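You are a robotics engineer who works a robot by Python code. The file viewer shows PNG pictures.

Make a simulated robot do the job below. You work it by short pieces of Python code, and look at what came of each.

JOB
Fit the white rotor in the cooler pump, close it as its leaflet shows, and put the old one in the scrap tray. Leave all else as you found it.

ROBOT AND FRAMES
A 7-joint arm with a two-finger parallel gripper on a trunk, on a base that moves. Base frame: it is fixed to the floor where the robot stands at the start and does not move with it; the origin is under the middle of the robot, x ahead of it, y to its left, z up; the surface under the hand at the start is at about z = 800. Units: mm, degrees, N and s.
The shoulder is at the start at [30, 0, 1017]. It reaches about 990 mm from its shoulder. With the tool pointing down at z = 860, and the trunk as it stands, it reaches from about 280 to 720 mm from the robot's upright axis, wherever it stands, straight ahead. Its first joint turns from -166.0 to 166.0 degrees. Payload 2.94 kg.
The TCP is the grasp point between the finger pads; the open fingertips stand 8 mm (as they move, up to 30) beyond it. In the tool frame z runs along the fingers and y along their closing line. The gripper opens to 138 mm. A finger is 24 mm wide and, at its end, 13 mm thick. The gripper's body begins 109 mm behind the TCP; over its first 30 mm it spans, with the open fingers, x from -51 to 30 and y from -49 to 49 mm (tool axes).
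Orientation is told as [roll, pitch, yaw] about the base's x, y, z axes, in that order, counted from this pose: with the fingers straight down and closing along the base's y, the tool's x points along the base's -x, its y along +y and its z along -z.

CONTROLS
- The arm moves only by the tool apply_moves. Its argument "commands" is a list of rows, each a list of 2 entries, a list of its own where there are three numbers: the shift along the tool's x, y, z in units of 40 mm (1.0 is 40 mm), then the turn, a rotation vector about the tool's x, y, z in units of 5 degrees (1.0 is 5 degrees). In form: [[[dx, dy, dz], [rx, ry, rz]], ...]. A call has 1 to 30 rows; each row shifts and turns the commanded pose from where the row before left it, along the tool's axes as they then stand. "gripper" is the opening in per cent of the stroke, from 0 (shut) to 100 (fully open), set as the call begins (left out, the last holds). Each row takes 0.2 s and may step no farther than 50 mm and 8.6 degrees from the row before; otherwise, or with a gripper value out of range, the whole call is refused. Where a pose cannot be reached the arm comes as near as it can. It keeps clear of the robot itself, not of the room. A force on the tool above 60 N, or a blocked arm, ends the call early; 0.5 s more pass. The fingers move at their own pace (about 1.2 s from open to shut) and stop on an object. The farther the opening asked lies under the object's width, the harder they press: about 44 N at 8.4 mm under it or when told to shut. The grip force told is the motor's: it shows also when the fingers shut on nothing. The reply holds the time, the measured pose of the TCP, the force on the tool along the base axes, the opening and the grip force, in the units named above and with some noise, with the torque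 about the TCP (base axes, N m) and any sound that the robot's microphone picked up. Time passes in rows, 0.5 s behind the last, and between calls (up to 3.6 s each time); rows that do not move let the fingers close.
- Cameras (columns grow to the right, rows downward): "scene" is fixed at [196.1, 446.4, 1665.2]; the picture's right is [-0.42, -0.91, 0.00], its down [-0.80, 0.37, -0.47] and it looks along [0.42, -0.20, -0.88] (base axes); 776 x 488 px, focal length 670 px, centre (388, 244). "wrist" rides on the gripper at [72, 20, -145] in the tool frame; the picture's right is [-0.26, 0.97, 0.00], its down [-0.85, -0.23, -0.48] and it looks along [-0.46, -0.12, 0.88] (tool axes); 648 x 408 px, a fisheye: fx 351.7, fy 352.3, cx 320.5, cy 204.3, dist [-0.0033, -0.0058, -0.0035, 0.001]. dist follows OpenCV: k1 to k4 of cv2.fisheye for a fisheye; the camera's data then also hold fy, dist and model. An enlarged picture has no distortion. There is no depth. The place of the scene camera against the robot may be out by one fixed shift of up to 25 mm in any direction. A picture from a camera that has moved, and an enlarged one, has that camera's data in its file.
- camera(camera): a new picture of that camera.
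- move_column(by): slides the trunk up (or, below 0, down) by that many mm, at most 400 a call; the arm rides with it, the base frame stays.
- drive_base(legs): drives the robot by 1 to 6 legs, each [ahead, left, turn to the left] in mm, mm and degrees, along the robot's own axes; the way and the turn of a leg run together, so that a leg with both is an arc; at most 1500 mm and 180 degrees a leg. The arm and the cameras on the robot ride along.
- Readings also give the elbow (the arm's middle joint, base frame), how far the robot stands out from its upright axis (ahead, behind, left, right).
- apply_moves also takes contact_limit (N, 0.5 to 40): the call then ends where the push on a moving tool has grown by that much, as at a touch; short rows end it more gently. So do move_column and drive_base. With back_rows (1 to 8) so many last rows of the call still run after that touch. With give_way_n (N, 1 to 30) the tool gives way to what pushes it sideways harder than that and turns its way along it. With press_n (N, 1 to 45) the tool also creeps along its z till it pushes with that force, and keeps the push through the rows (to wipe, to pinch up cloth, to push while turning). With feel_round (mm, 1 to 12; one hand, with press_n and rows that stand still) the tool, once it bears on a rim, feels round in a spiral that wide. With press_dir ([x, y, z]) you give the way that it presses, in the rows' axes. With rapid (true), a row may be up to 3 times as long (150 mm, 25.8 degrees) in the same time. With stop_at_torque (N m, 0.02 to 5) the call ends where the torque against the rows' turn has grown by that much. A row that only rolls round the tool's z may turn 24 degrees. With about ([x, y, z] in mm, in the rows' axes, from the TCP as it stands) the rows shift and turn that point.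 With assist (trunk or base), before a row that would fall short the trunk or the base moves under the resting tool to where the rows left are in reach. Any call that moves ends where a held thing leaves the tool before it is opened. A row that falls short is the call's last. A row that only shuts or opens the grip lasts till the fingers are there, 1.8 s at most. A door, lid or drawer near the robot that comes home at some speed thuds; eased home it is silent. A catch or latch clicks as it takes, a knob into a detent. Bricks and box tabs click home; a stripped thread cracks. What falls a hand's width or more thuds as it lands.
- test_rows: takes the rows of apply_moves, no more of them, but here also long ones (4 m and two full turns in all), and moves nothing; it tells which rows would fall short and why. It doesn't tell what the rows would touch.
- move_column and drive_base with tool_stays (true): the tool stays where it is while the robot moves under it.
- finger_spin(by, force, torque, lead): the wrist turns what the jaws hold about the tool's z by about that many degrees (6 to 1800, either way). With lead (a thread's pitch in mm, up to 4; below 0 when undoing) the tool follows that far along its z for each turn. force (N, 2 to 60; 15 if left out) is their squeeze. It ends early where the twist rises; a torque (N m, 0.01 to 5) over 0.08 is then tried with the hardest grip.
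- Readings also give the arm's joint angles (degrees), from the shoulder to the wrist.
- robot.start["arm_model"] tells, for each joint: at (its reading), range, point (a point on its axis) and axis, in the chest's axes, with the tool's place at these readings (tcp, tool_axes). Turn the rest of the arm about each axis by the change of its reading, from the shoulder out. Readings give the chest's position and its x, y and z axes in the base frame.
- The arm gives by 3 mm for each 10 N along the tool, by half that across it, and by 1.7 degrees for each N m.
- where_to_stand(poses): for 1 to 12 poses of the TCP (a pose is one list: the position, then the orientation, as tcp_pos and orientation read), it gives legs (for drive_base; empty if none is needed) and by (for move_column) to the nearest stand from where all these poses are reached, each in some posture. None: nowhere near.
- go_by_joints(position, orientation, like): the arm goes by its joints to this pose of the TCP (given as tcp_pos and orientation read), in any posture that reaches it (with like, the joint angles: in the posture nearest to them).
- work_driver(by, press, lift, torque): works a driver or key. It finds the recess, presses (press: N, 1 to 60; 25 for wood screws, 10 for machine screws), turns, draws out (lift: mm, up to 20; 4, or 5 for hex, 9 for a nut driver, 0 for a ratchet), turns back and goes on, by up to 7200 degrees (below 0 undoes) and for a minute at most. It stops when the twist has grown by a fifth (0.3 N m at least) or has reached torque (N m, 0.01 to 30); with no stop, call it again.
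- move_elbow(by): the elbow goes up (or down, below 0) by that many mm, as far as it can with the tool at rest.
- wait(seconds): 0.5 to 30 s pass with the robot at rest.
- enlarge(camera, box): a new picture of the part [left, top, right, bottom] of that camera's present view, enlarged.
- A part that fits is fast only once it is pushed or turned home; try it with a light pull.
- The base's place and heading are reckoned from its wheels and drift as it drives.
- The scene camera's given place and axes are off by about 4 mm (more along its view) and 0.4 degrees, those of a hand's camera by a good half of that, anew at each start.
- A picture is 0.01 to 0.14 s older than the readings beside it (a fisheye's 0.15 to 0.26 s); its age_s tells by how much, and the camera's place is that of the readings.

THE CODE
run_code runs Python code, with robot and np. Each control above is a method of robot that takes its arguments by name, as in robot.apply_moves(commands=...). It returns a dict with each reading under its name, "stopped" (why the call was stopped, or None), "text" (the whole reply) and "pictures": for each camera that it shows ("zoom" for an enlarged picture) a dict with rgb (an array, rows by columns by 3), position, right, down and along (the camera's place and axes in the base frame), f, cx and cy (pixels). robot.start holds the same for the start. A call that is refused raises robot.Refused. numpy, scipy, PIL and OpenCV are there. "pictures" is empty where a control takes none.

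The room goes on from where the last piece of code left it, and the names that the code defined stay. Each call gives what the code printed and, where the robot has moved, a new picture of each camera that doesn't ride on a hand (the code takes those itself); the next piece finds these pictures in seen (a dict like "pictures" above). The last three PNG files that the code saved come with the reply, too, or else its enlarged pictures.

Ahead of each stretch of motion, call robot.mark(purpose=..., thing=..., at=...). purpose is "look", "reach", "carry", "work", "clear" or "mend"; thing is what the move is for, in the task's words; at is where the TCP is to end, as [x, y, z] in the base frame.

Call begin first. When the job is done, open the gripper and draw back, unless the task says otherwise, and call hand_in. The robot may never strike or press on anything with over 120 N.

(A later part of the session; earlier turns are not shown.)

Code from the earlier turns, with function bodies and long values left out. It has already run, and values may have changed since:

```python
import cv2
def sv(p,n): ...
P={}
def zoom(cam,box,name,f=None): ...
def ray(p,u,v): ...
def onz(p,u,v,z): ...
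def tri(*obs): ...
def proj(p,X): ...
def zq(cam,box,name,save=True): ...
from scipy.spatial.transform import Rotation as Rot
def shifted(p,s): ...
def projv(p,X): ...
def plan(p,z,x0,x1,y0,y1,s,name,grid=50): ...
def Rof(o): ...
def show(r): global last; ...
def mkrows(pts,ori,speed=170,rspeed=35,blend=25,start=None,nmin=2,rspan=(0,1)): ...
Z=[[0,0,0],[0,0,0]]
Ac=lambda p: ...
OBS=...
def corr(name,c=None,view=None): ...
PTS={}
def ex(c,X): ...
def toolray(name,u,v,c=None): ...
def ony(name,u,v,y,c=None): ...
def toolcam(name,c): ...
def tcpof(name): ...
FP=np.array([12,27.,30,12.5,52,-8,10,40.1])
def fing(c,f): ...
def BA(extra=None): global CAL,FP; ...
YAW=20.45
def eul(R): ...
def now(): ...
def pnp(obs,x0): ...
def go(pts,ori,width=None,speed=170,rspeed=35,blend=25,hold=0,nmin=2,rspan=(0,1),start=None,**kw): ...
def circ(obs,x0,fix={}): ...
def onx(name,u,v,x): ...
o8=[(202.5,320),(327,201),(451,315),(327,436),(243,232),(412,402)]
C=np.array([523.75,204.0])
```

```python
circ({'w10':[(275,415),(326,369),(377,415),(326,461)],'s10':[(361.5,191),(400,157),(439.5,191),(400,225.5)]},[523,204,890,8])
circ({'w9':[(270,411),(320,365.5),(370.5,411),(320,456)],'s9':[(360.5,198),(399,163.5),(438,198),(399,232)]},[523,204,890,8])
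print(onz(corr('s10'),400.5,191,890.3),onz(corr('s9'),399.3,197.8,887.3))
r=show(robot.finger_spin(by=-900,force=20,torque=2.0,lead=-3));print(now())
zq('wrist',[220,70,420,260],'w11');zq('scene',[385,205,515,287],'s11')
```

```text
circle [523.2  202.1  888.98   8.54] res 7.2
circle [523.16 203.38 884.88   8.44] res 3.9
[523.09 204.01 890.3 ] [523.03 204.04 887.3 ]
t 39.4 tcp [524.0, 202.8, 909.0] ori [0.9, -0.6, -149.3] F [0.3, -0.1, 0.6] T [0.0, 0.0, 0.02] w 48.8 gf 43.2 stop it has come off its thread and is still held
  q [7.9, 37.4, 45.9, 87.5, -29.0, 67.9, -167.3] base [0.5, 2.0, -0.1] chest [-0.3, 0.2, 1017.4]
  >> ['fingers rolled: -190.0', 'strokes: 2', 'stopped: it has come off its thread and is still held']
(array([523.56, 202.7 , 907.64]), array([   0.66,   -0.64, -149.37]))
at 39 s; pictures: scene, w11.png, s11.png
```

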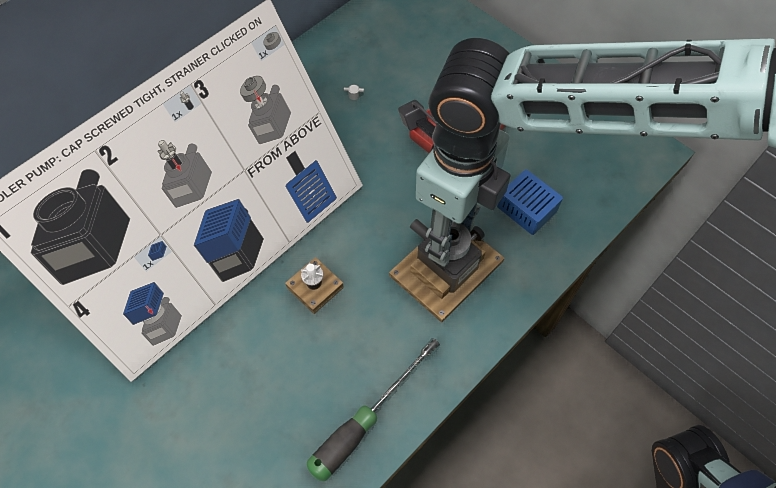

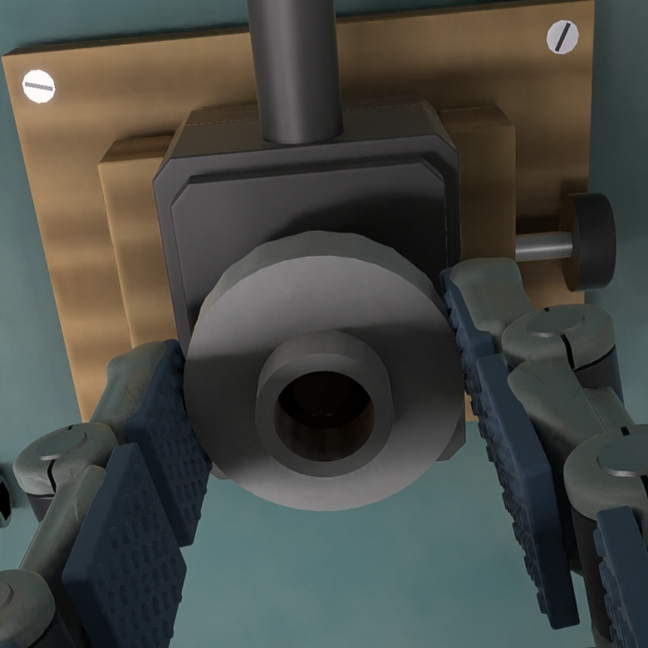

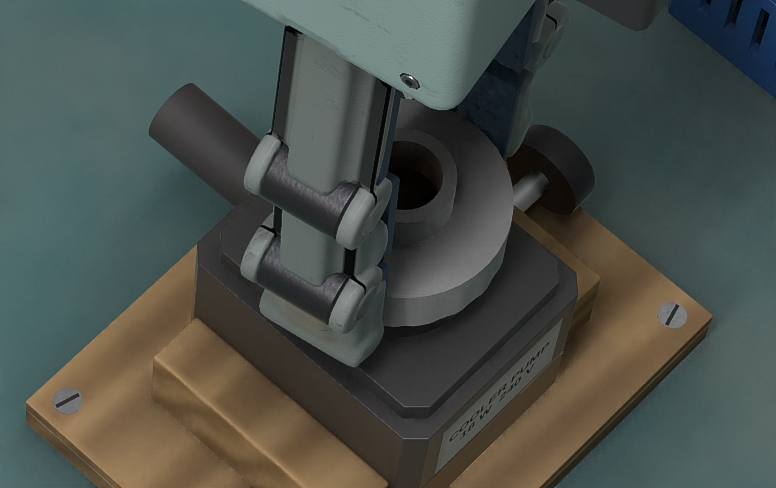

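```python
x=circ({'w11':[(184,385),(324,256),(464.5,385),(324,511)]},[523,204,888,24.4],{3:24.35});print(now())
print(onz(corr('w11'),562,37,808),PTS['sc_fr'],onz(corr('w11'),39,87,808),onz(corr('s11'),66.5,401,808))
def mkrows(pts,ori,speed=170,rspeed=40,blend=25,start=None,nmin=2,rspan=(0,1),ease=.55):
    p0,o0=start if start is not None else now()
    o0=np.array(o0,float)
    if o0[2]<-140:o0[2]+=360
    ori=np.array(ori,float)
    pts=[np.array(p0,float)]+[np.array(p,float) for p in pts]
    path=[pts[0]]
    for i in range(1,len(pts)-1):
        a,b,c=pts[i-1:i+2];la=np.linalg.norm(b-a);lc=np.linalg.norm(c-b)
        A=b+(a-b)/la*min(blend,la/2);C_=b+(c-b)/lc*min(blend,lc/2)
        for t in np.linspace(0,1,12): path.append((1-t)**2*A+2*t*(1-t)*b+t*t*C_)
    path.append(pts[-1]);path=np.array(path)
    s=np.r_[0,np.cumsum(np.linalg.norm(np.diff(path,axis=0),axis=1)+1e-9)]
    k=1+ease/2+.02
    n=int(max(nmin,np.ceil(k*s[-1]/speed/0.2),np.ceil(k*np.linalg.norm(ori-o0)/(rspan[1]-rspan[0])/rspeed/0.2)))
    t=np.linspace(0,1,n+1);u=(1-ease)*t+ease*(3*t*t-2*t**3)
    rows=[];pp=pts[0];Rp_=Rof(o0)
    for k in range(1,n+1):
        p=np.array([np.interp(u[k]*s[-1],s,path[:,j]) for j in range(3)])
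        w=np.clip((u[k]-rspan[0])/(rspan[1]-rspan[0]),0,1)
        R=Rof(o0+(ori-o0)*w)
        rows.append([(Rp_.T@(p-pp)/40).tolist(),(np.degrees(Rot.from_matrix(Rp_.T@R).as_rotvec())/5).tolist()])
        pp=p;Rp_=R
    return rows
PC=np.array([488.,335.])
pts=[[523.6,203,950],[*PC,945],[*PC,843]]
rows=mkrows(pts,[0,0,YAW],rspeed=42.5,blend=18);print(len(rows),max(np.linalg.norm(r[1])*5 for r in rows),robot.test_rows(commands=rows)['text'])
robot.mark(purpose='carry',thing='cap: park it on the table',at=[*PC,833])
go(pts,[0,0,YAW],rspeed=42.5,blend=18)
zq('wrist',[220,70,420,260],'w12');zq('scene',[385,205,515,287],'s12')
P['w12f']=robot.camera(camera='wrist')['pictures']['wrist'];sv(P['w12f'],'w12f.png')
```

```text
circle [523.63 202.26 886.95  24.35] res 0.0
(array([523.56, 202.7 , 907.64]), array([   0.66,   -0.64, -149.37]))
[584.39 163.78 808.  ] [583.72 164.49 807.97] [543.51 272.06 808.  ] [542.84 273.71 808.  ]
29 8.359688788079389 every row is in reach
t 45.6 tcp [486.9, 335.0, 843.1] ori [-0.5, -0.2, 20.4] F [0.0, 0.5, 0.6] T [-0.03, 0.07, -0.01] w 48.8 gf 43.2 stop None
  q [-32.4, 39.3, 6.1, 83.5, -5.1, 57.4, 19.5] base [0.5, 2.0, -0.1] chest [-0.3, 0.3, 1017.4]
  >> ["joints allow a turn about the tool's z of: [190.0, -220.0]"]
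  cam-pose [487.72 335.34 842.96] [-0.43 -0.21 20.32]
at 46 s; pictures: scene, w12.png, s12.png, w12f.png
```

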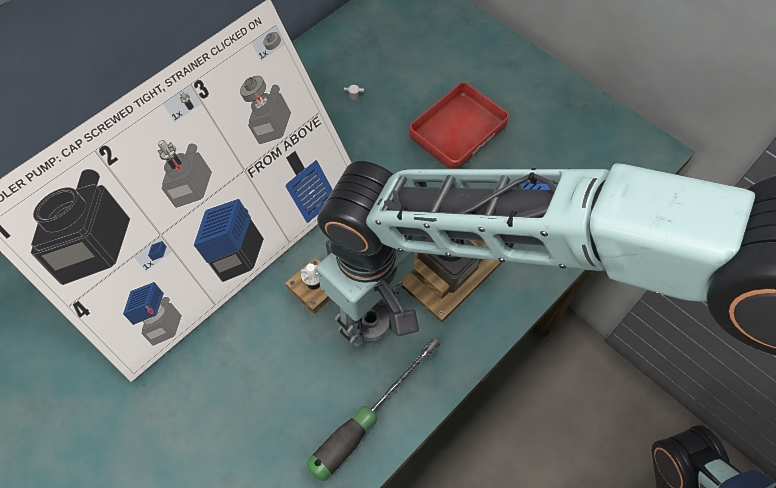

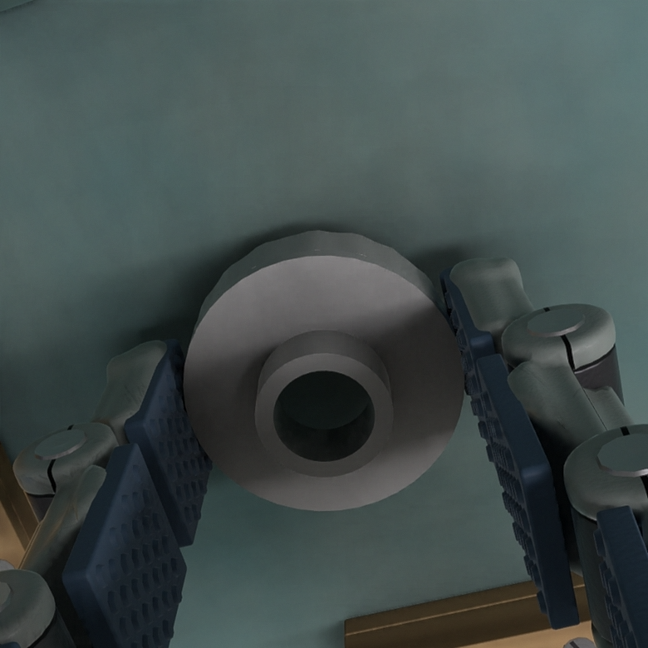

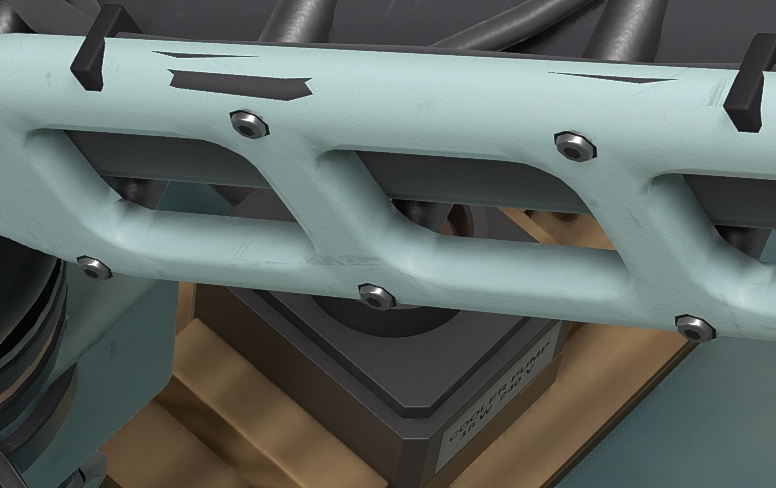

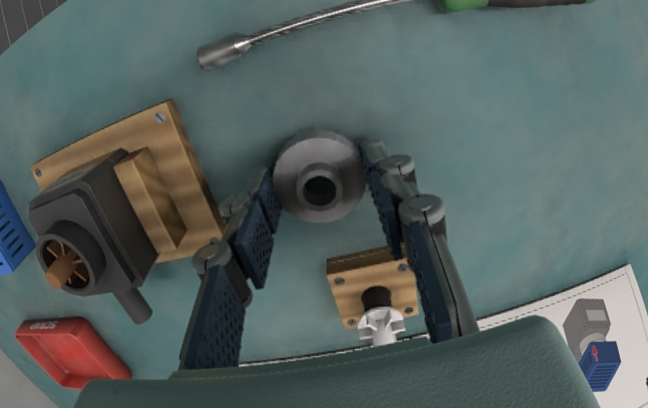

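```python
zq('wrist',[320,240,430,350],'w12r')
go([[487.7,335.3,826]],[0,0,YAW],speed=14,contact_limit=3)
CAPPOSE=now()
zq('wrist',[20,205,130,315],'w13p');zq('wrist',[10,90,230,330],'w13')
```

```text
t 47.6 tcp [488.6, 335.7, 830.8] ori [0.0, 0.2, 20.4] F [-0.4, -0.2, 0.6] T [0.03, -0.02, -0.02] w 48.8 gf 43.0 stop stopped in row 8: the force on the tool changed by as much as was asked; the commanded pose now lies on the row's line, as far along as the tool got
  q [-32.0, 40.4, 6.3, 83.7, -4.8, 56.4, 19.0] base [0.5, 2.0, -0.1] chest [-0.3, 0.2, 1017.3]
  >> ["joints allow a turn about the tool's z of: [190.0, -220.0]", "stopped in row 8: the force on the tool changed by as much as was asked; the commanded pose now lies on the row's line, as far along as the tool got"]
  cam-pose [488.73 334.9  831.23] [-0.09  0.12 20.36]
at 48 s; pictures: scene, w12r.png, w13p.png, w13.png
```

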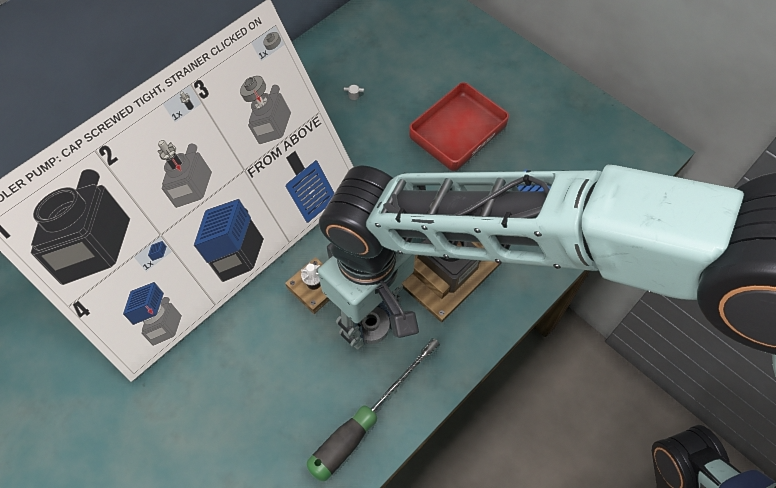

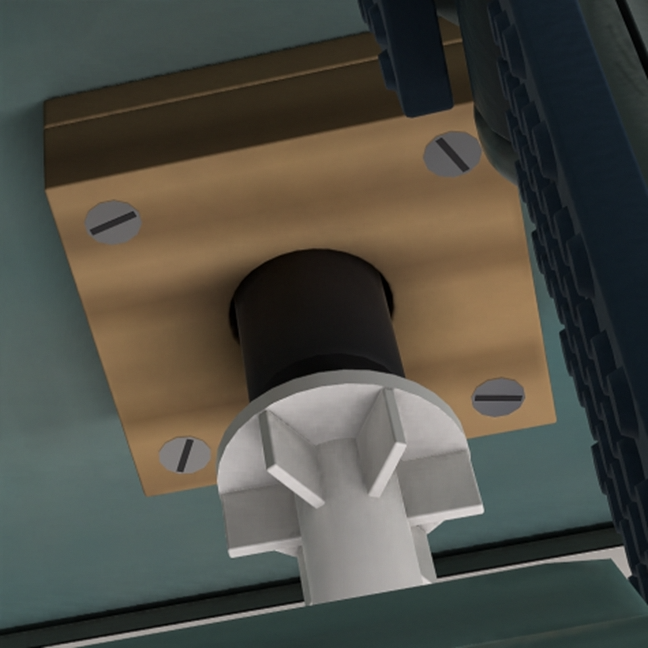

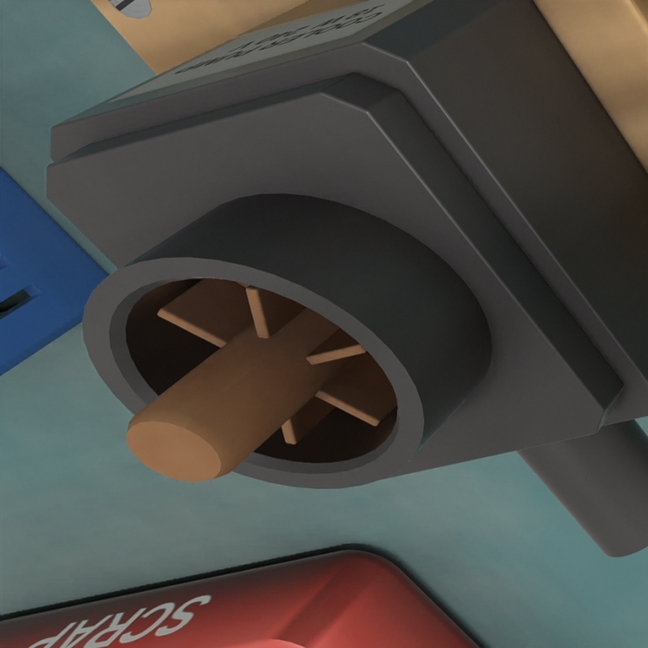

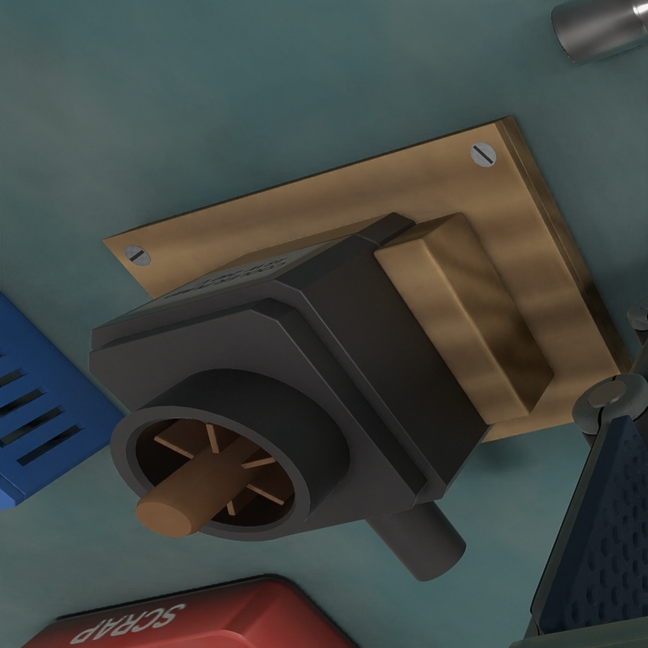

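```python
OBS['sc_nl']+=[('w13',483.5,155)];OBS['sc_nr']+=[('w13',137.5,256)]
OBS['b_nr']+=[('w12r',113,222.5)];OBS['b_nl']+=[('w12r',452,154)];OBS['b_fr']+=[('w12r',185,455)];OBS['b_fl']=[('w12r',498,397.5),('s_rotor',223.5,255)]
OBS['sc_fr']+=[('w11',562.5,37)];OBS['sc_fl']=[('w11',39,87),('s11',66.5,401),('w10',14,147)]
BA(ex)
print('block centre',np.mean([PTS[k] for k in PTS if k.startswith('b_')],0),'plate centre',np.mean([PTS[k] for k in PTS if k.startswith('sc_')],0))
x=circ({'w8':o8,'s5':[(284,160),(396,62.5),(507.5,160),(396,259),(317,230),(475,230)],'w6':[(358,467),(415,514),(613,362),(555,315),(440,356)],'w6c':[(218,462),(340,563),(610,157),(400,228)]},[523,204,875,24])
fx={0:x[0],1:x[1]}
print('rim outer');circ({'w13p':[(83,318),(180,257),(300,283),(424,420),(330,488)]},[523,204,875,20],fx)
print('rim inner');circ({'w13p':[(109,328),(205,278),(398,412),(322,463)]},[523,204,875,17],fx)
print('collar foot');circ({'w13p':[(275,194),(400,230),(492,345)]},[523,204,860,20],fx)
print('hub top');circ({'w13p':[(126,437),(155,421),(221,467),(190,482)]},[523,204,886,5],fx)
print('vane tips');circ({'w13p':[(160,313),(251,289),(377,421),(292,442)]},[523,204,870,14],fx)
print('white disc');circ({'w12r':[(218,490),(280,398),(350,384),(440,410),(468,455)],'s_rotor':[(277,205),(342,264),(407,205),(385,163)],'w1_rotor':[(258,440),(355,347),(443,400)]},[573,383,838,14])
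print('white vane tips');circ({'w12r':[(229,554),(483,510),(270,470),(402,445)],'w1_rotor':[(471,431),(331,525),(283,470),(426,376)],'s_rotor':[(277,177),(293,233),(350,248),(401,205),(386,151),(324,136)]},[573,383,845,14])
print('white top');circ({'s_rotor':[(307.5,162),(331,141),(355,162),(331,183)],'w1_rotor':[(391,500),(432,468),(463,492),(422,528)]},[573,383,861,5])
print('hole');circ({'w12r':[(229,322),(315,249),(394,298)],'s_rotor':[(352,295),(398,255),(309,265)]},[573,383,813,10])
```

```text
cal [-10.38   8.41 -16.6    0.05   0.23  -0.07   2.55   1.38  -0.76   0.16
   0.07  -0.09] 
sd [1.55 1.89 1.96 0.11 0.11 0.06 0.31 0.19 1.59 0.07 0.05 0.04] cost 124.13580326338668 225 max 3.8216108222492267 
FP [11.9  29.01 33.54 13.43 53.8  -8.09 10.86 40.76] [-2.12  0.23  2.48 -0.77 -2.15 -1.46  2.78 -2.04  3.38 -0.77 -3.82  1.89
  3.25  1.26 -2.44  3.24 -0.46 -0.8  -0.11  0.76 -0.81 -0.01 -0.28 -0.77
  1.38 -0.77  2.2  -2.54 -1.32  0.75 -0.61 -0.87 -0.57 -0.16  2.21]
sl_nr [507.1  174.41 892.43] [0.25 0.16 1.66]
sl_nl [492.49 214.13 892.44] [0.23 0.15 1.66]
sl_fr [555.   192.28 892.43] [0.3  0.16 1.66]
sl_fl [540.19 231.86 892.44] [0.28 0.16 1.66]
sc_nl [462.7  242.19 808.45] [0.18 0.16 1.61]
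sc_nr [503.41 133.54 808.52] [0.17 0.17 1.61]
sc_fr [583.98 163.79 808.47] [0.19 0.17 1.62]
rot [573.75 382.39 862.02] [0.32 0.3  1.67]
b_nl [546.69 394.65 813.95] [0.27 0.25 1.65]
b_nr [561.47 355.21 813.88] [0.26 0.21 1.65]
b_fr [600.74 369.6  813.87] [0.32 0.25 1.65]
b_fl [586.05 409.05 813.9 ] [0.33 0.29 1.65]
sc_fl [543.17 272.23 808.42] [0.19 0.18 1.62]
block centre [573.74 382.13 813.9 ] plate centre [523.31 202.94 808.47]
circle [523.83 203.72 877.58  24.36] res 3.3
rim outer
circle [523.82 203.71 874.57  20.55] res 3.7
rim inner
circle [523.82 203.71 874.35  17.1 ] res 11.6
collar foot
circle [523.83 203.72 861.01  20.65] res 2.2
hub top
circle [523.82 203.71 886.69   5.24] res 3.1
vane tips
circle [523.82 203.71 872.36  14.08] res 4.8
white disc
circle [572.79 381.89 840.92  14.37] res 5.2
white vane tips
circle [573.22 382.07 848.78  14.28] res 5.8
white top
circle [573.39 382.39 863.87   5.25] res 2.3
hole
circle [574.08 382.   813.23  10.53] res 0.9
at 48 s; pictures: none, as the robot has not moved
```

```python
C=np.array([523.8,203.8])
robot.mark(purpose='clear',thing='cap',at=[488.7,334.9,870])
show(robot.apply_moves(commands=[Z],gripper=58/138*100))
zq('wrist',[220,70,420,260],'w14',False)
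robot.mark(purpose='reach',thing='old rotor',at=[*C,908.5])
go([[488.7,334.9,948],[*C,952],[*C,935]],[0,0,YAW],speed=170,blend=35)
zq('wrist',[250,100,390,240],'w15');zq('scene',[385,205,515,287],'s15');zq('scene',[310,280,440,362],'s15c')
```

```text
t 48.2 tcp [488.6, 335.7, 830.8] ori [0.0, 0.2, 20.4] F [0.6, -0.9, 0.2] T [0.03, -0.03, -0.02] w 57.6 gf 0.0 stop None
  q [-32.0, 40.4, 6.3, 83.7, -4.8, 56.4, 19.0] base [0.5, 2.0, -0.1] chest [-0.3, 0.2, 1017.4]
  >> ['mean force: [-0.08, -0.25, 0.18]', "joints allow a turn about the tool's z of: [190.0, -220.0]"]
t 50.6 tcp [522.7, 203.3, 934.9] ori [0.1, 0.1, 21.0] F [0.5, 0.3, -0.4] T [0.01, 0.01, 0.02] w 57.6 gf 0.1 stop None
  q [-18.8, 28.4, 5.1, 85.7, -2.5, 66.2, 3.2] base [0.5, 2.0, -0.1] chest [-0.3, 0.2, 1017.4]
  >> ["joints allow a turn about the tool's z of: [210.0, -210.0]"]
  cam-pose [523.15 204.06 934.  ] [ 0.1   0.18 20.94]
at 51 s; pictures: scene, w15.png, s15.png, s15c.png
```

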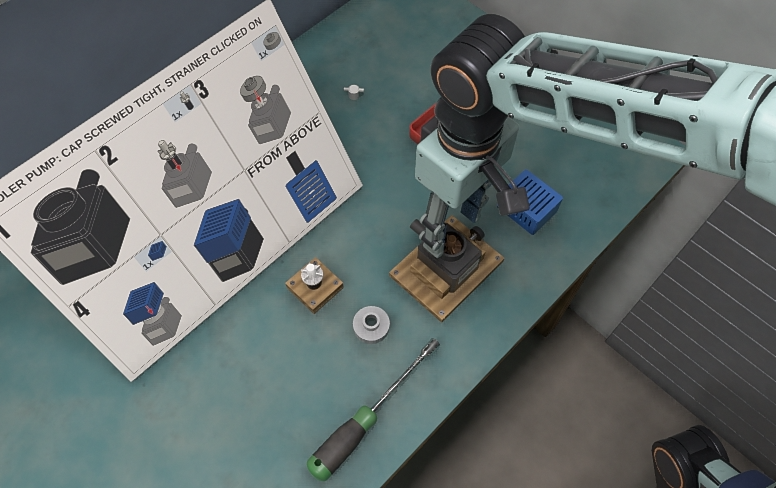

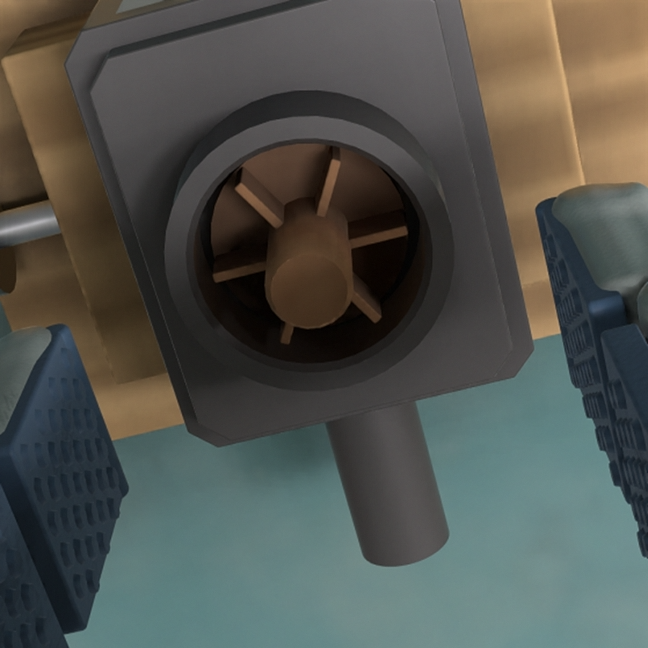

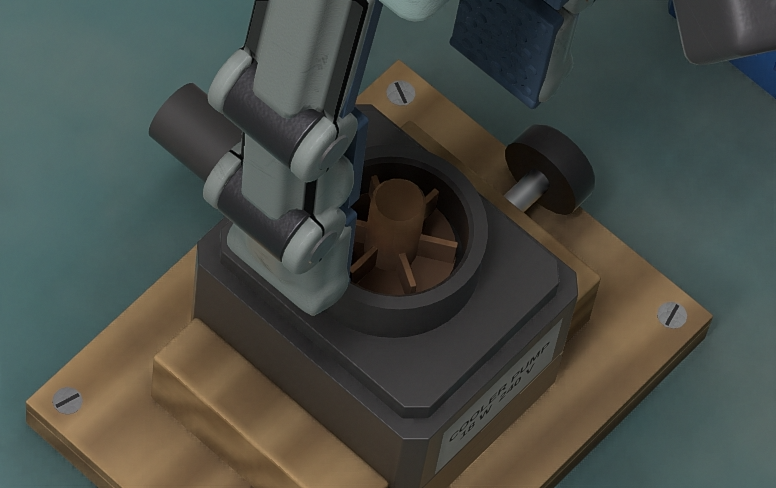

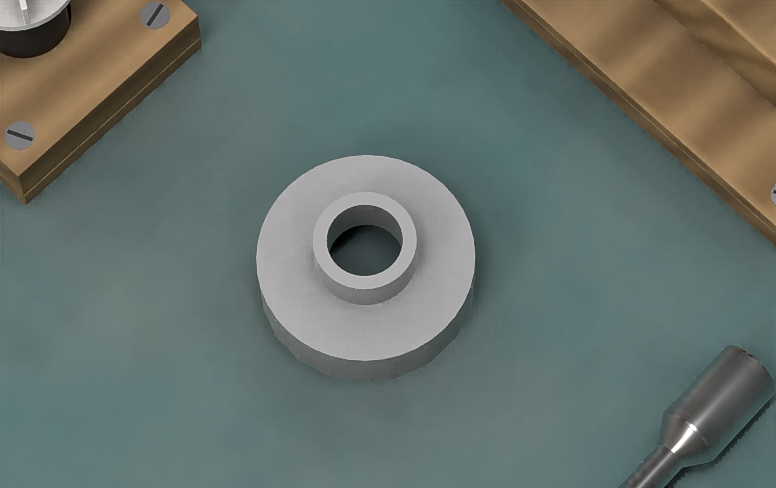

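```python
circ({'w15':[(269,292),(308,255),(348,292),(308,329)]},[523,204,886.7,5],{2:886.7})
circ({'w15':[(165,255),(310,116),(454,250),(310,389)]},[523,204,874.5,20],{2:874.5})
zq('wrist',[420,130,540,250],'w15r')
go([[*C,909]],[0,0,YAW],width=24,speed=40,hold=1)
zq('wrist',[250,100,390,240],'w16');zq('scene',[385,205,515,287],'s16')
```

```text
circle [521.38 201.9  886.7    5.21] res 0.1
circle [521.04 201.93 874.5   19.99] res 0.6
t 52.1 tcp [523.2, 203.5, 910.2] ori [0.1, 0.0, 20.6] F [0.2, 0.6, 1.3] T [-0.02, 0.02, 0.01] w 23.5 gf 0.1 stop None
  q [-18.9, 29.9, 4.9, 87.8, -2.6, 62.5, 3.9] base [0.5, 2.0, -0.1] chest [-0.3, 0.2, 1017.4]
  >> ["joints allow a turn about the tool's z of: [210.0, -210.0]"]
  cam-pose [524.15 203.18 909.41] [-0.02  0.04 20.45]
at 52 s; pictures: scene, w15r.png, w16.png, s16.png
```

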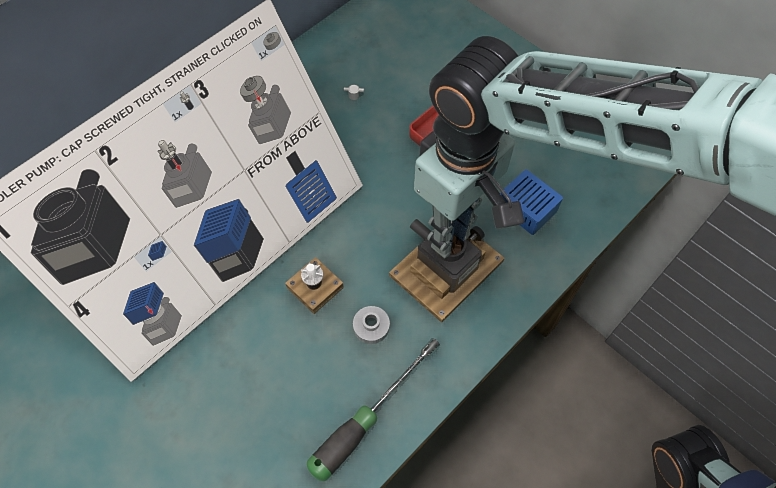

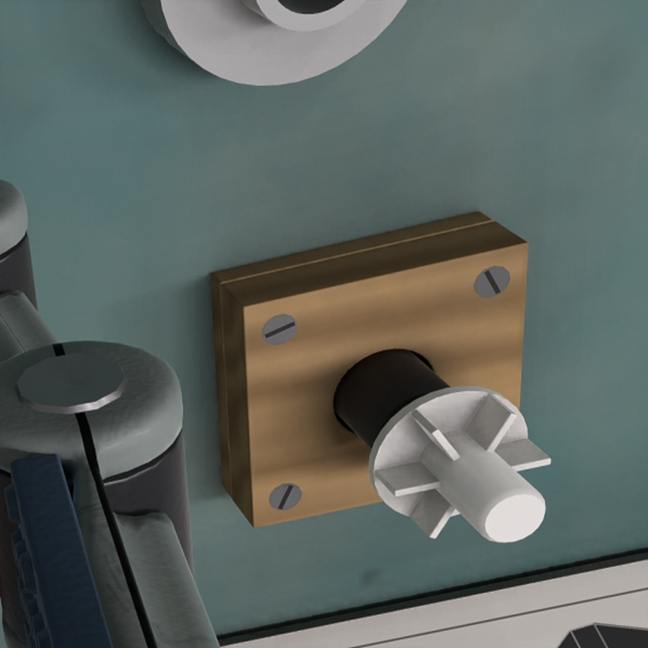

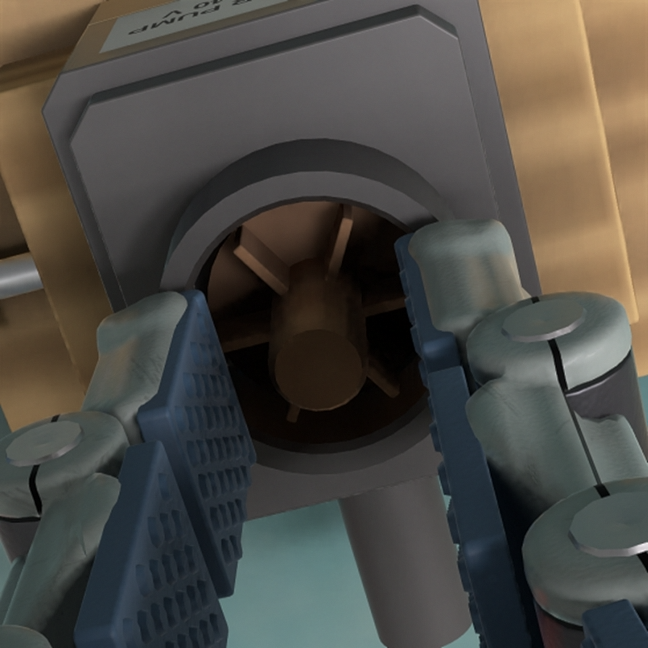

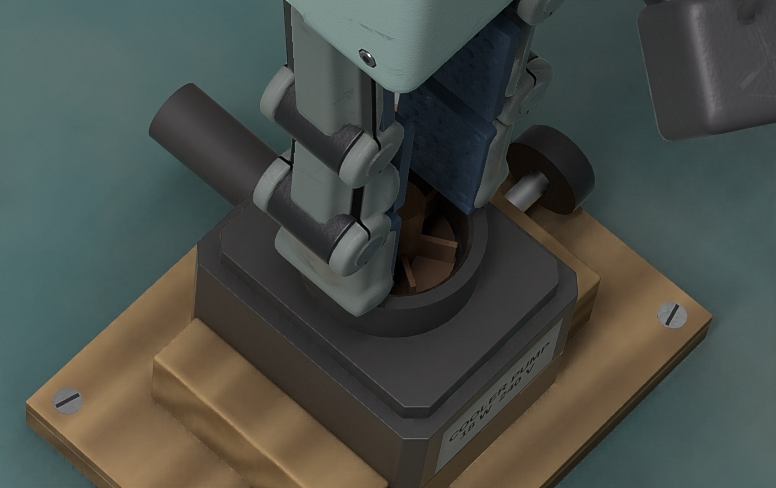

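```python
circ({'w16':[(274,370),(318,329),(362,370),(318,411)]},[523,204,886.7,5],{2:886.7})
circ({'w16':[(163,290),(215,207),(320,170),(420,207),(320,474),(400,453)]},[523,204,874.5,20],{2:874.5})
print(tri((corr('s16'),468,215),(corr('w16'),204,290)))
print(onx('w16',44,441,FP[3]),onx('w16',544,316,FP[3]),FP)
print(P['w15']['position'],P['w15r']['position'],P['w15']['age_s'],P['w16']['position'],now())
for k,uv in (('b_nl',(492,282)),('b_nr',(279,329)),('b_fr',(285,496))): print(onz(corr('w15r'),*uv,813.9)-PTS[k])
zq('wrist',[250,100,390,240],'w16b');print(abs(cv2.GaussianBlur(P['w16b']['rgb'],(5,5),0).astype(int)-cv2.GaussianBlur(P['w16']['rgb'],(5,5),0)).max())
```

```text
circle [522.71 202.33 886.7    5.25] res 0.4
circle [522.58 202.48 874.5   20.24] res 2.2
(array([518.25, 187.85, 875.78]), [array([-0.1, -0. , -0. ]), array([0.1, 0. , 0. ])])
[ 13.43 -25.64  -5.47] [13.43 25.75 -5.1 ] [11.9  29.01 33.54 13.43 53.8  -8.09 10.86 40.76]
[ 450.2  195.7 1079.6] [ 450.2  195.7 1079.6] 0.18 [ 450.7  195.6 1054.8] (array([524.15, 203.18, 909.41]), array([-0.02,  0.04, 20.45]))
[-2.33 -4.12 -0.05]
[-2.71 -3.62  0.02]
[-3.38 -3.63  0.03]
3
at 52 s; pictures: w16b.png
```

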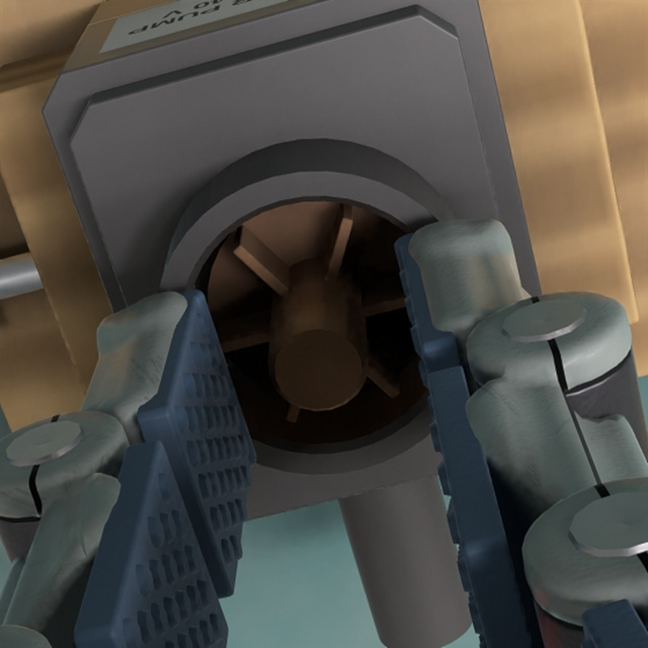

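```python
robot.mark(purpose='reach',thing='old rotor',at=[524.1,203.2,909.4])
show(robot.apply_moves(commands=[Z]*2,gripper=3));t0,o0=now();print(t0,o0)
zq('wrist',[250,100,390,240],'w17')
robot.mark(purpose='work',thing='old rotor: draw it out of the pump',at=[t0[0],t0[1],975])
rows=[[[0,0,-d/40],[0,0,0]] for d in (1.5,3,4,5,6,8,10,10,10,8,5)]
show(robot.apply_moves(commands=rows));print(now())
zq('wrist',[250,80,390,240],'w18');zq('scene',[385,185,515,287],'s18')
```

```text
t 53.1 tcp [524.6, 203.0, 911.5] ori [0.1, 0.0, 20.6] F [0.4, 0.6, -0.6] T [0.01, 0.0, -0.02] w 12.1 gf 30.6 stop None
  q [-18.9, 29.8, 4.9, 87.8, -2.6, 62.6, 3.9] base [0.5, 2.0, -0.1] chest [-0.3, 0.2, 1017.4]
  >> ['mean force: [-0.17, -0.28, 0.04]', "joints allow a turn about the tool's z of: [210.0, -210.0]"]
[524.83 203.   909.64] [-0.04  0.01 20.39]
t 55.8 tcp [525.5, 204.6, 980.2] ori [0.1, 0.0, 20.6] F [-0.6, 0.6, -0.7] T [-0.04, 0.02, 0.01] w 12.1 gf 30.1 stop None
  q [-18.8, 26.4, 5.1, 81.1, -2.3, 72.6, 3.6] base [0.5, 2.0, -0.1] chest [-0.2, 0.2, 1017.4]
  >> ["joints allow a turn about the tool's z of: [180.0, -210.0]"]
(array([523.61, 204.79, 979.93]), array([-0.05,  0.02, 20.43]))
at 56 s; pictures: scene, w17.png, w18.png, s18.png
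```

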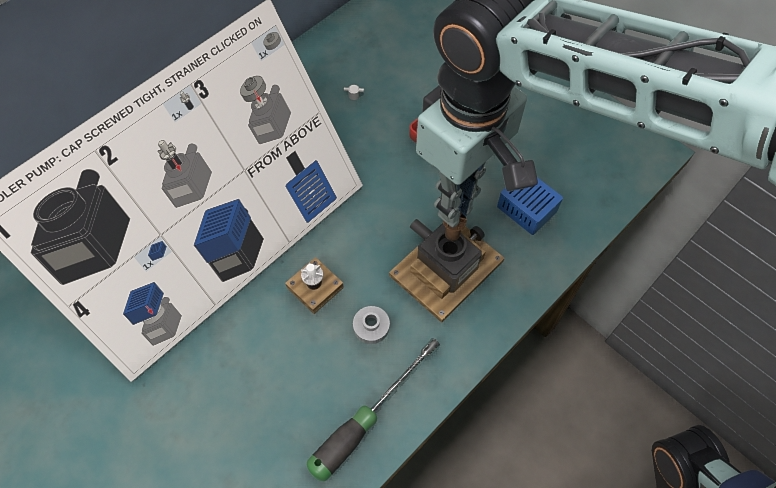

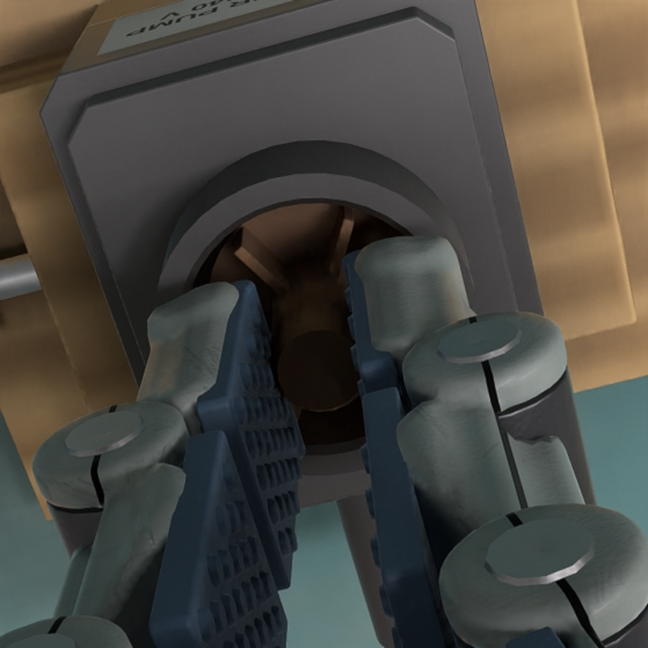

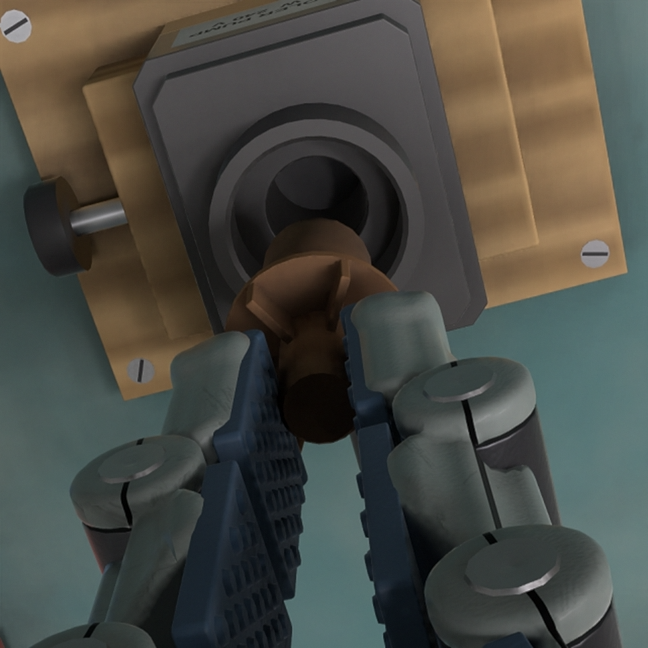

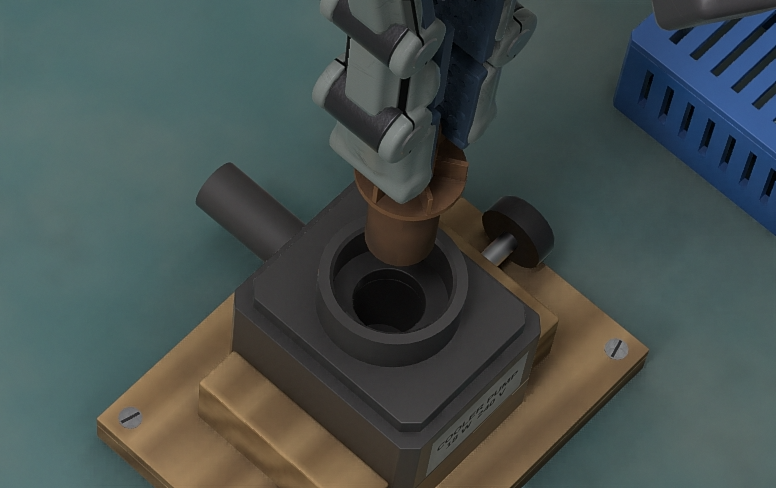

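```python
cs=[onz(corr('s_tray'),u,v,825) for u,v in ((358,433),(644,180),(405,14),(124,245))];print(cs)
print([tri((corr('s_tray'),*a),(corr('w_tray'),*b))[0] for a,b in (((358,430),(398,187)),((644,180),(76,366)),((405,14),(250,521)),((124,245),(562,372)))])
T=np.mean(cs,0)[:2];print(T)
print('magnet bottom');circ({'s18':[(364.5,236),(400,266),(435,240),(374,256),(424,258)]},[523.6,204.5,897,9.5],{0:522.3,1:203.8})
print('well mouth');circ({'s18':[(353,299),(389,267),(425.5,299),(389,332)],'w18':[(266,205),(317,155.5),(369,203)]},[523.6,204.5,860,10.5])
T=T-np.array([.937,.349])*3
pts=[[*T,980],[*T,895]]
rows=mkrows(pts,[0,0,YAW],blend=45);print(robot.test_rows(commands=rows+[[[0,0,.5],[0,0,0]]])['text'])
```

```text
[array([664.64, 119.6 , 825.  ]), array([709.06,   2.07, 825.  ]), array([794.05,  36.03, 825.  ]), array([751.4 , 150.54, 825.  ])]
[array([671.16, 115.25, 814.72]), array([711.22,   0.63, 820.8 ]), array([796.53,  34.88, 820.72]), array([753.22, 149.77, 821.53])]
[729.79  77.06]
magnet bottom
circle [522.3  203.8  899.85   9.26] res 2.5
well mouth
circle [521.97 203.48 862.71  10.35] res 3.3
would fall short: row 8, 9 (row 8: the arm is stretched; short by 10.0 mm and 0.0 degrees; another posture of the arm reaches the last pose; with assist the robot looks for a place from which the rows are in reach)
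at 56 s; pictures: scene
```

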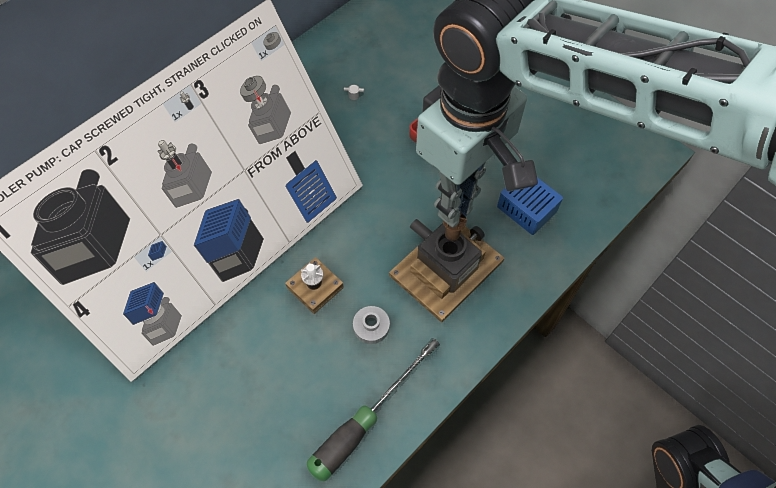

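```python
T=np.array([716.,72.])
pts=[[580,165,978],[T[0]-4,T[1]+2,940],[*T,893]]
rows=mkrows(pts,[0,0,YAW],blend=35);tx=robot.test_rows(commands=rows+[[[0,0,.5],[0,0,0]]])['text'];print(tx)
if tx.startswith('every'):
    robot.mark(purpose='carry',thing='old rotor into the scrap tray',at=[*T,880])
    go(pts,[0,0,YAW],blend=35,speed=150,hold=1)
    zq('wrist',[190,40,450,260],'w19');zq('scene',[395,80,525,172],'s19')
    go([[*T,872]],[0,0,YAW],speed=15,contact_limit=3)
    zq('wrist',[190,40,450,260],'w20')
```

```text
every row is in reach
t 58.7 tcp [714.4, 71.0, 892.3] ori [0.1, 0.0, 20.6] F [0.4, 0.0, -0.9] T [0.02, -0.04, 0.01] w 12.1 gf 30.2 stop None
  q [-5.2, 63.5, 2.8, 29.3, -2.4, 87.3, -13.9] base [0.5, 2.0, -0.1] chest [-0.3, 0.2, 1017.4]
  >> ["joints allow a turn about the tool's z of: [190.0, -160.0]"]
  cam-pose [716.21  70.27 893.51] [ 0.03 -0.06 20.52]
t 60.6 tcp [715.7, 71.4, 884.1] ori [0.1, 0.0, 20.6] F [0.1, 0.5, 0.8] T [0.02, -0.05, 0.02] w 12.1 gf 30.6 stop stopped in row 7: the force on the tool changed by as much as was asked; the commanded pose now lies on the row's line, as far along as the tool got
  q [-5.2, 63.9, 2.8, 30.0, -2.4, 86.2, -13.9] base [0.5, 2.0, -0.1] chest [-0.3, 0.2, 1017.3]
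  >> ["joints allow a turn about the tool's z of: [190.0, -160.0]", "stopped in row 7: the force on the tool changed by as much as was asked; the commanded pose now lies on the row's line, as far along as the tool got"]
  cam-pose [715.49  71.34 883.79] [-0.03 -0.03 20.47]
at 61 s; pictures: scene, w19.png, s19.png, w20.png
```

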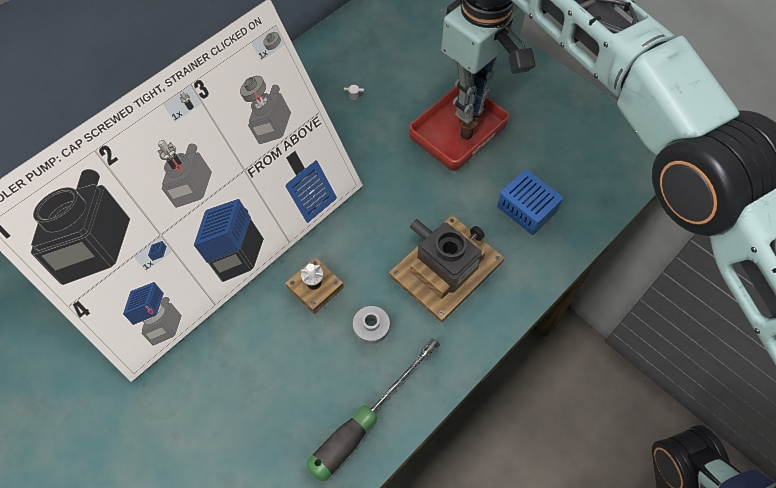

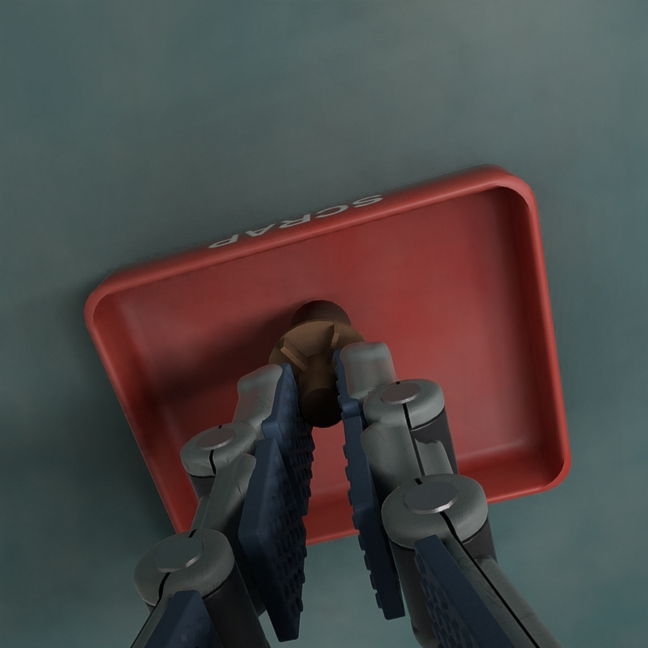

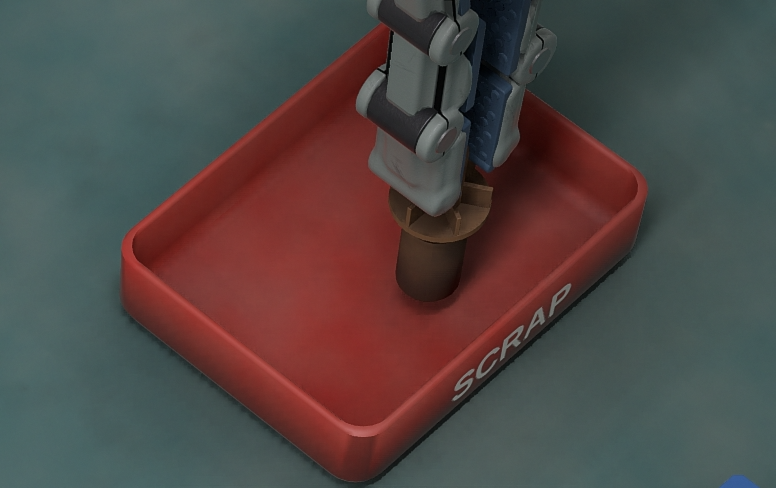

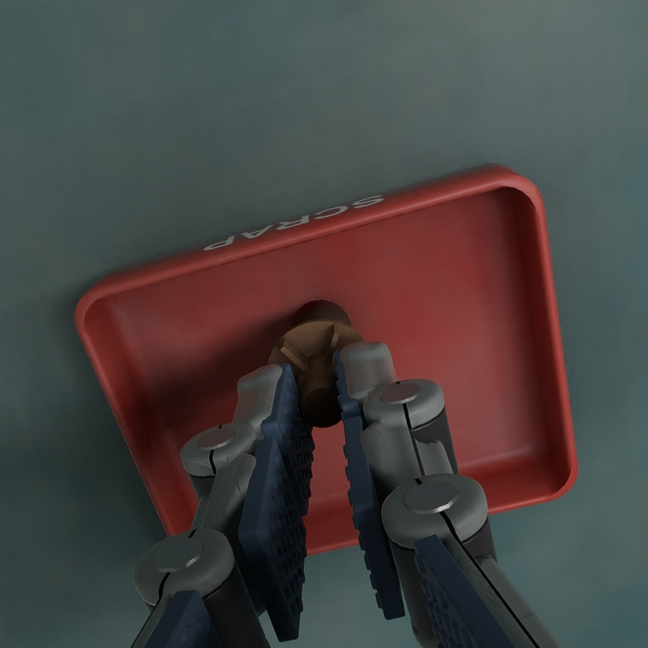

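```python
zq('scene',[385,205,515,287],'s20',False);zq('scene',[470,165,600,247],'s20s',False)
W=np.array([573.7,382.3])
robot.mark(purpose='clear',thing='old rotor',at=[713,72,925])
show(robot.apply_moves(commands=[Z]*2,gripper=30/138*100))
pts=[[713,72,935],[*W,945],[*W,908]]
print(robot.test_rows(commands=mkrows(pts,[0,0,YAW],blend=22))['text'])
robot.mark(purpose='reach',thing='white rotor',at=[*W,885.3])
go(pts,[0,0,YAW],blend=22,speed=180,hold=2)
zq('wrist',[250,100,390,240],'w21');zq('scene',[255,240,385,322],'s21')
```

```text
t 61.6 tcp [715.7, 71.3, 884.1] ori [0.1, 0.0, 20.6] F [-0.4, 0.0, 0.1] T [0.0, -0.03, 0.0] w 29.3 gf 0.1 stop None
  q [-5.2, 63.9, 2.8, 30.0, -2.4, 86.2, -13.9] base [0.5, 2.0, -0.1] chest [-0.3, 0.2, 1017.4]
  >> ['mean force: [0.35, -0.14, 0.08]', "joints allow a turn about the tool's z of: [190.0, -160.0]"]
every row is in reach
t 65.3 tcp [573.4, 382.9, 910.1] ori [0.1, 0.0, 20.6] F [0.8, 0.3, 0.3] T [-0.01, -0.01, -0.01] w 29.3 gf 0.1 stop None
  q [-33.7, 54.9, 3.8, 43.0, -3.0, 82.1, 15.8] base [0.5, 2.0, -0.1] chest [-0.3, 0.2, 1017.4]
  >> ['mean force: [0.31, -0.42, -0.35]', "joints allow a turn about the tool's z of: [170.0, -200.0]"]
  cam-pose [573.56 383.36 909.97] [-0.01 -0.09 20.41]
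at 65 s; pictures: scene, w21.png, s21.png
```

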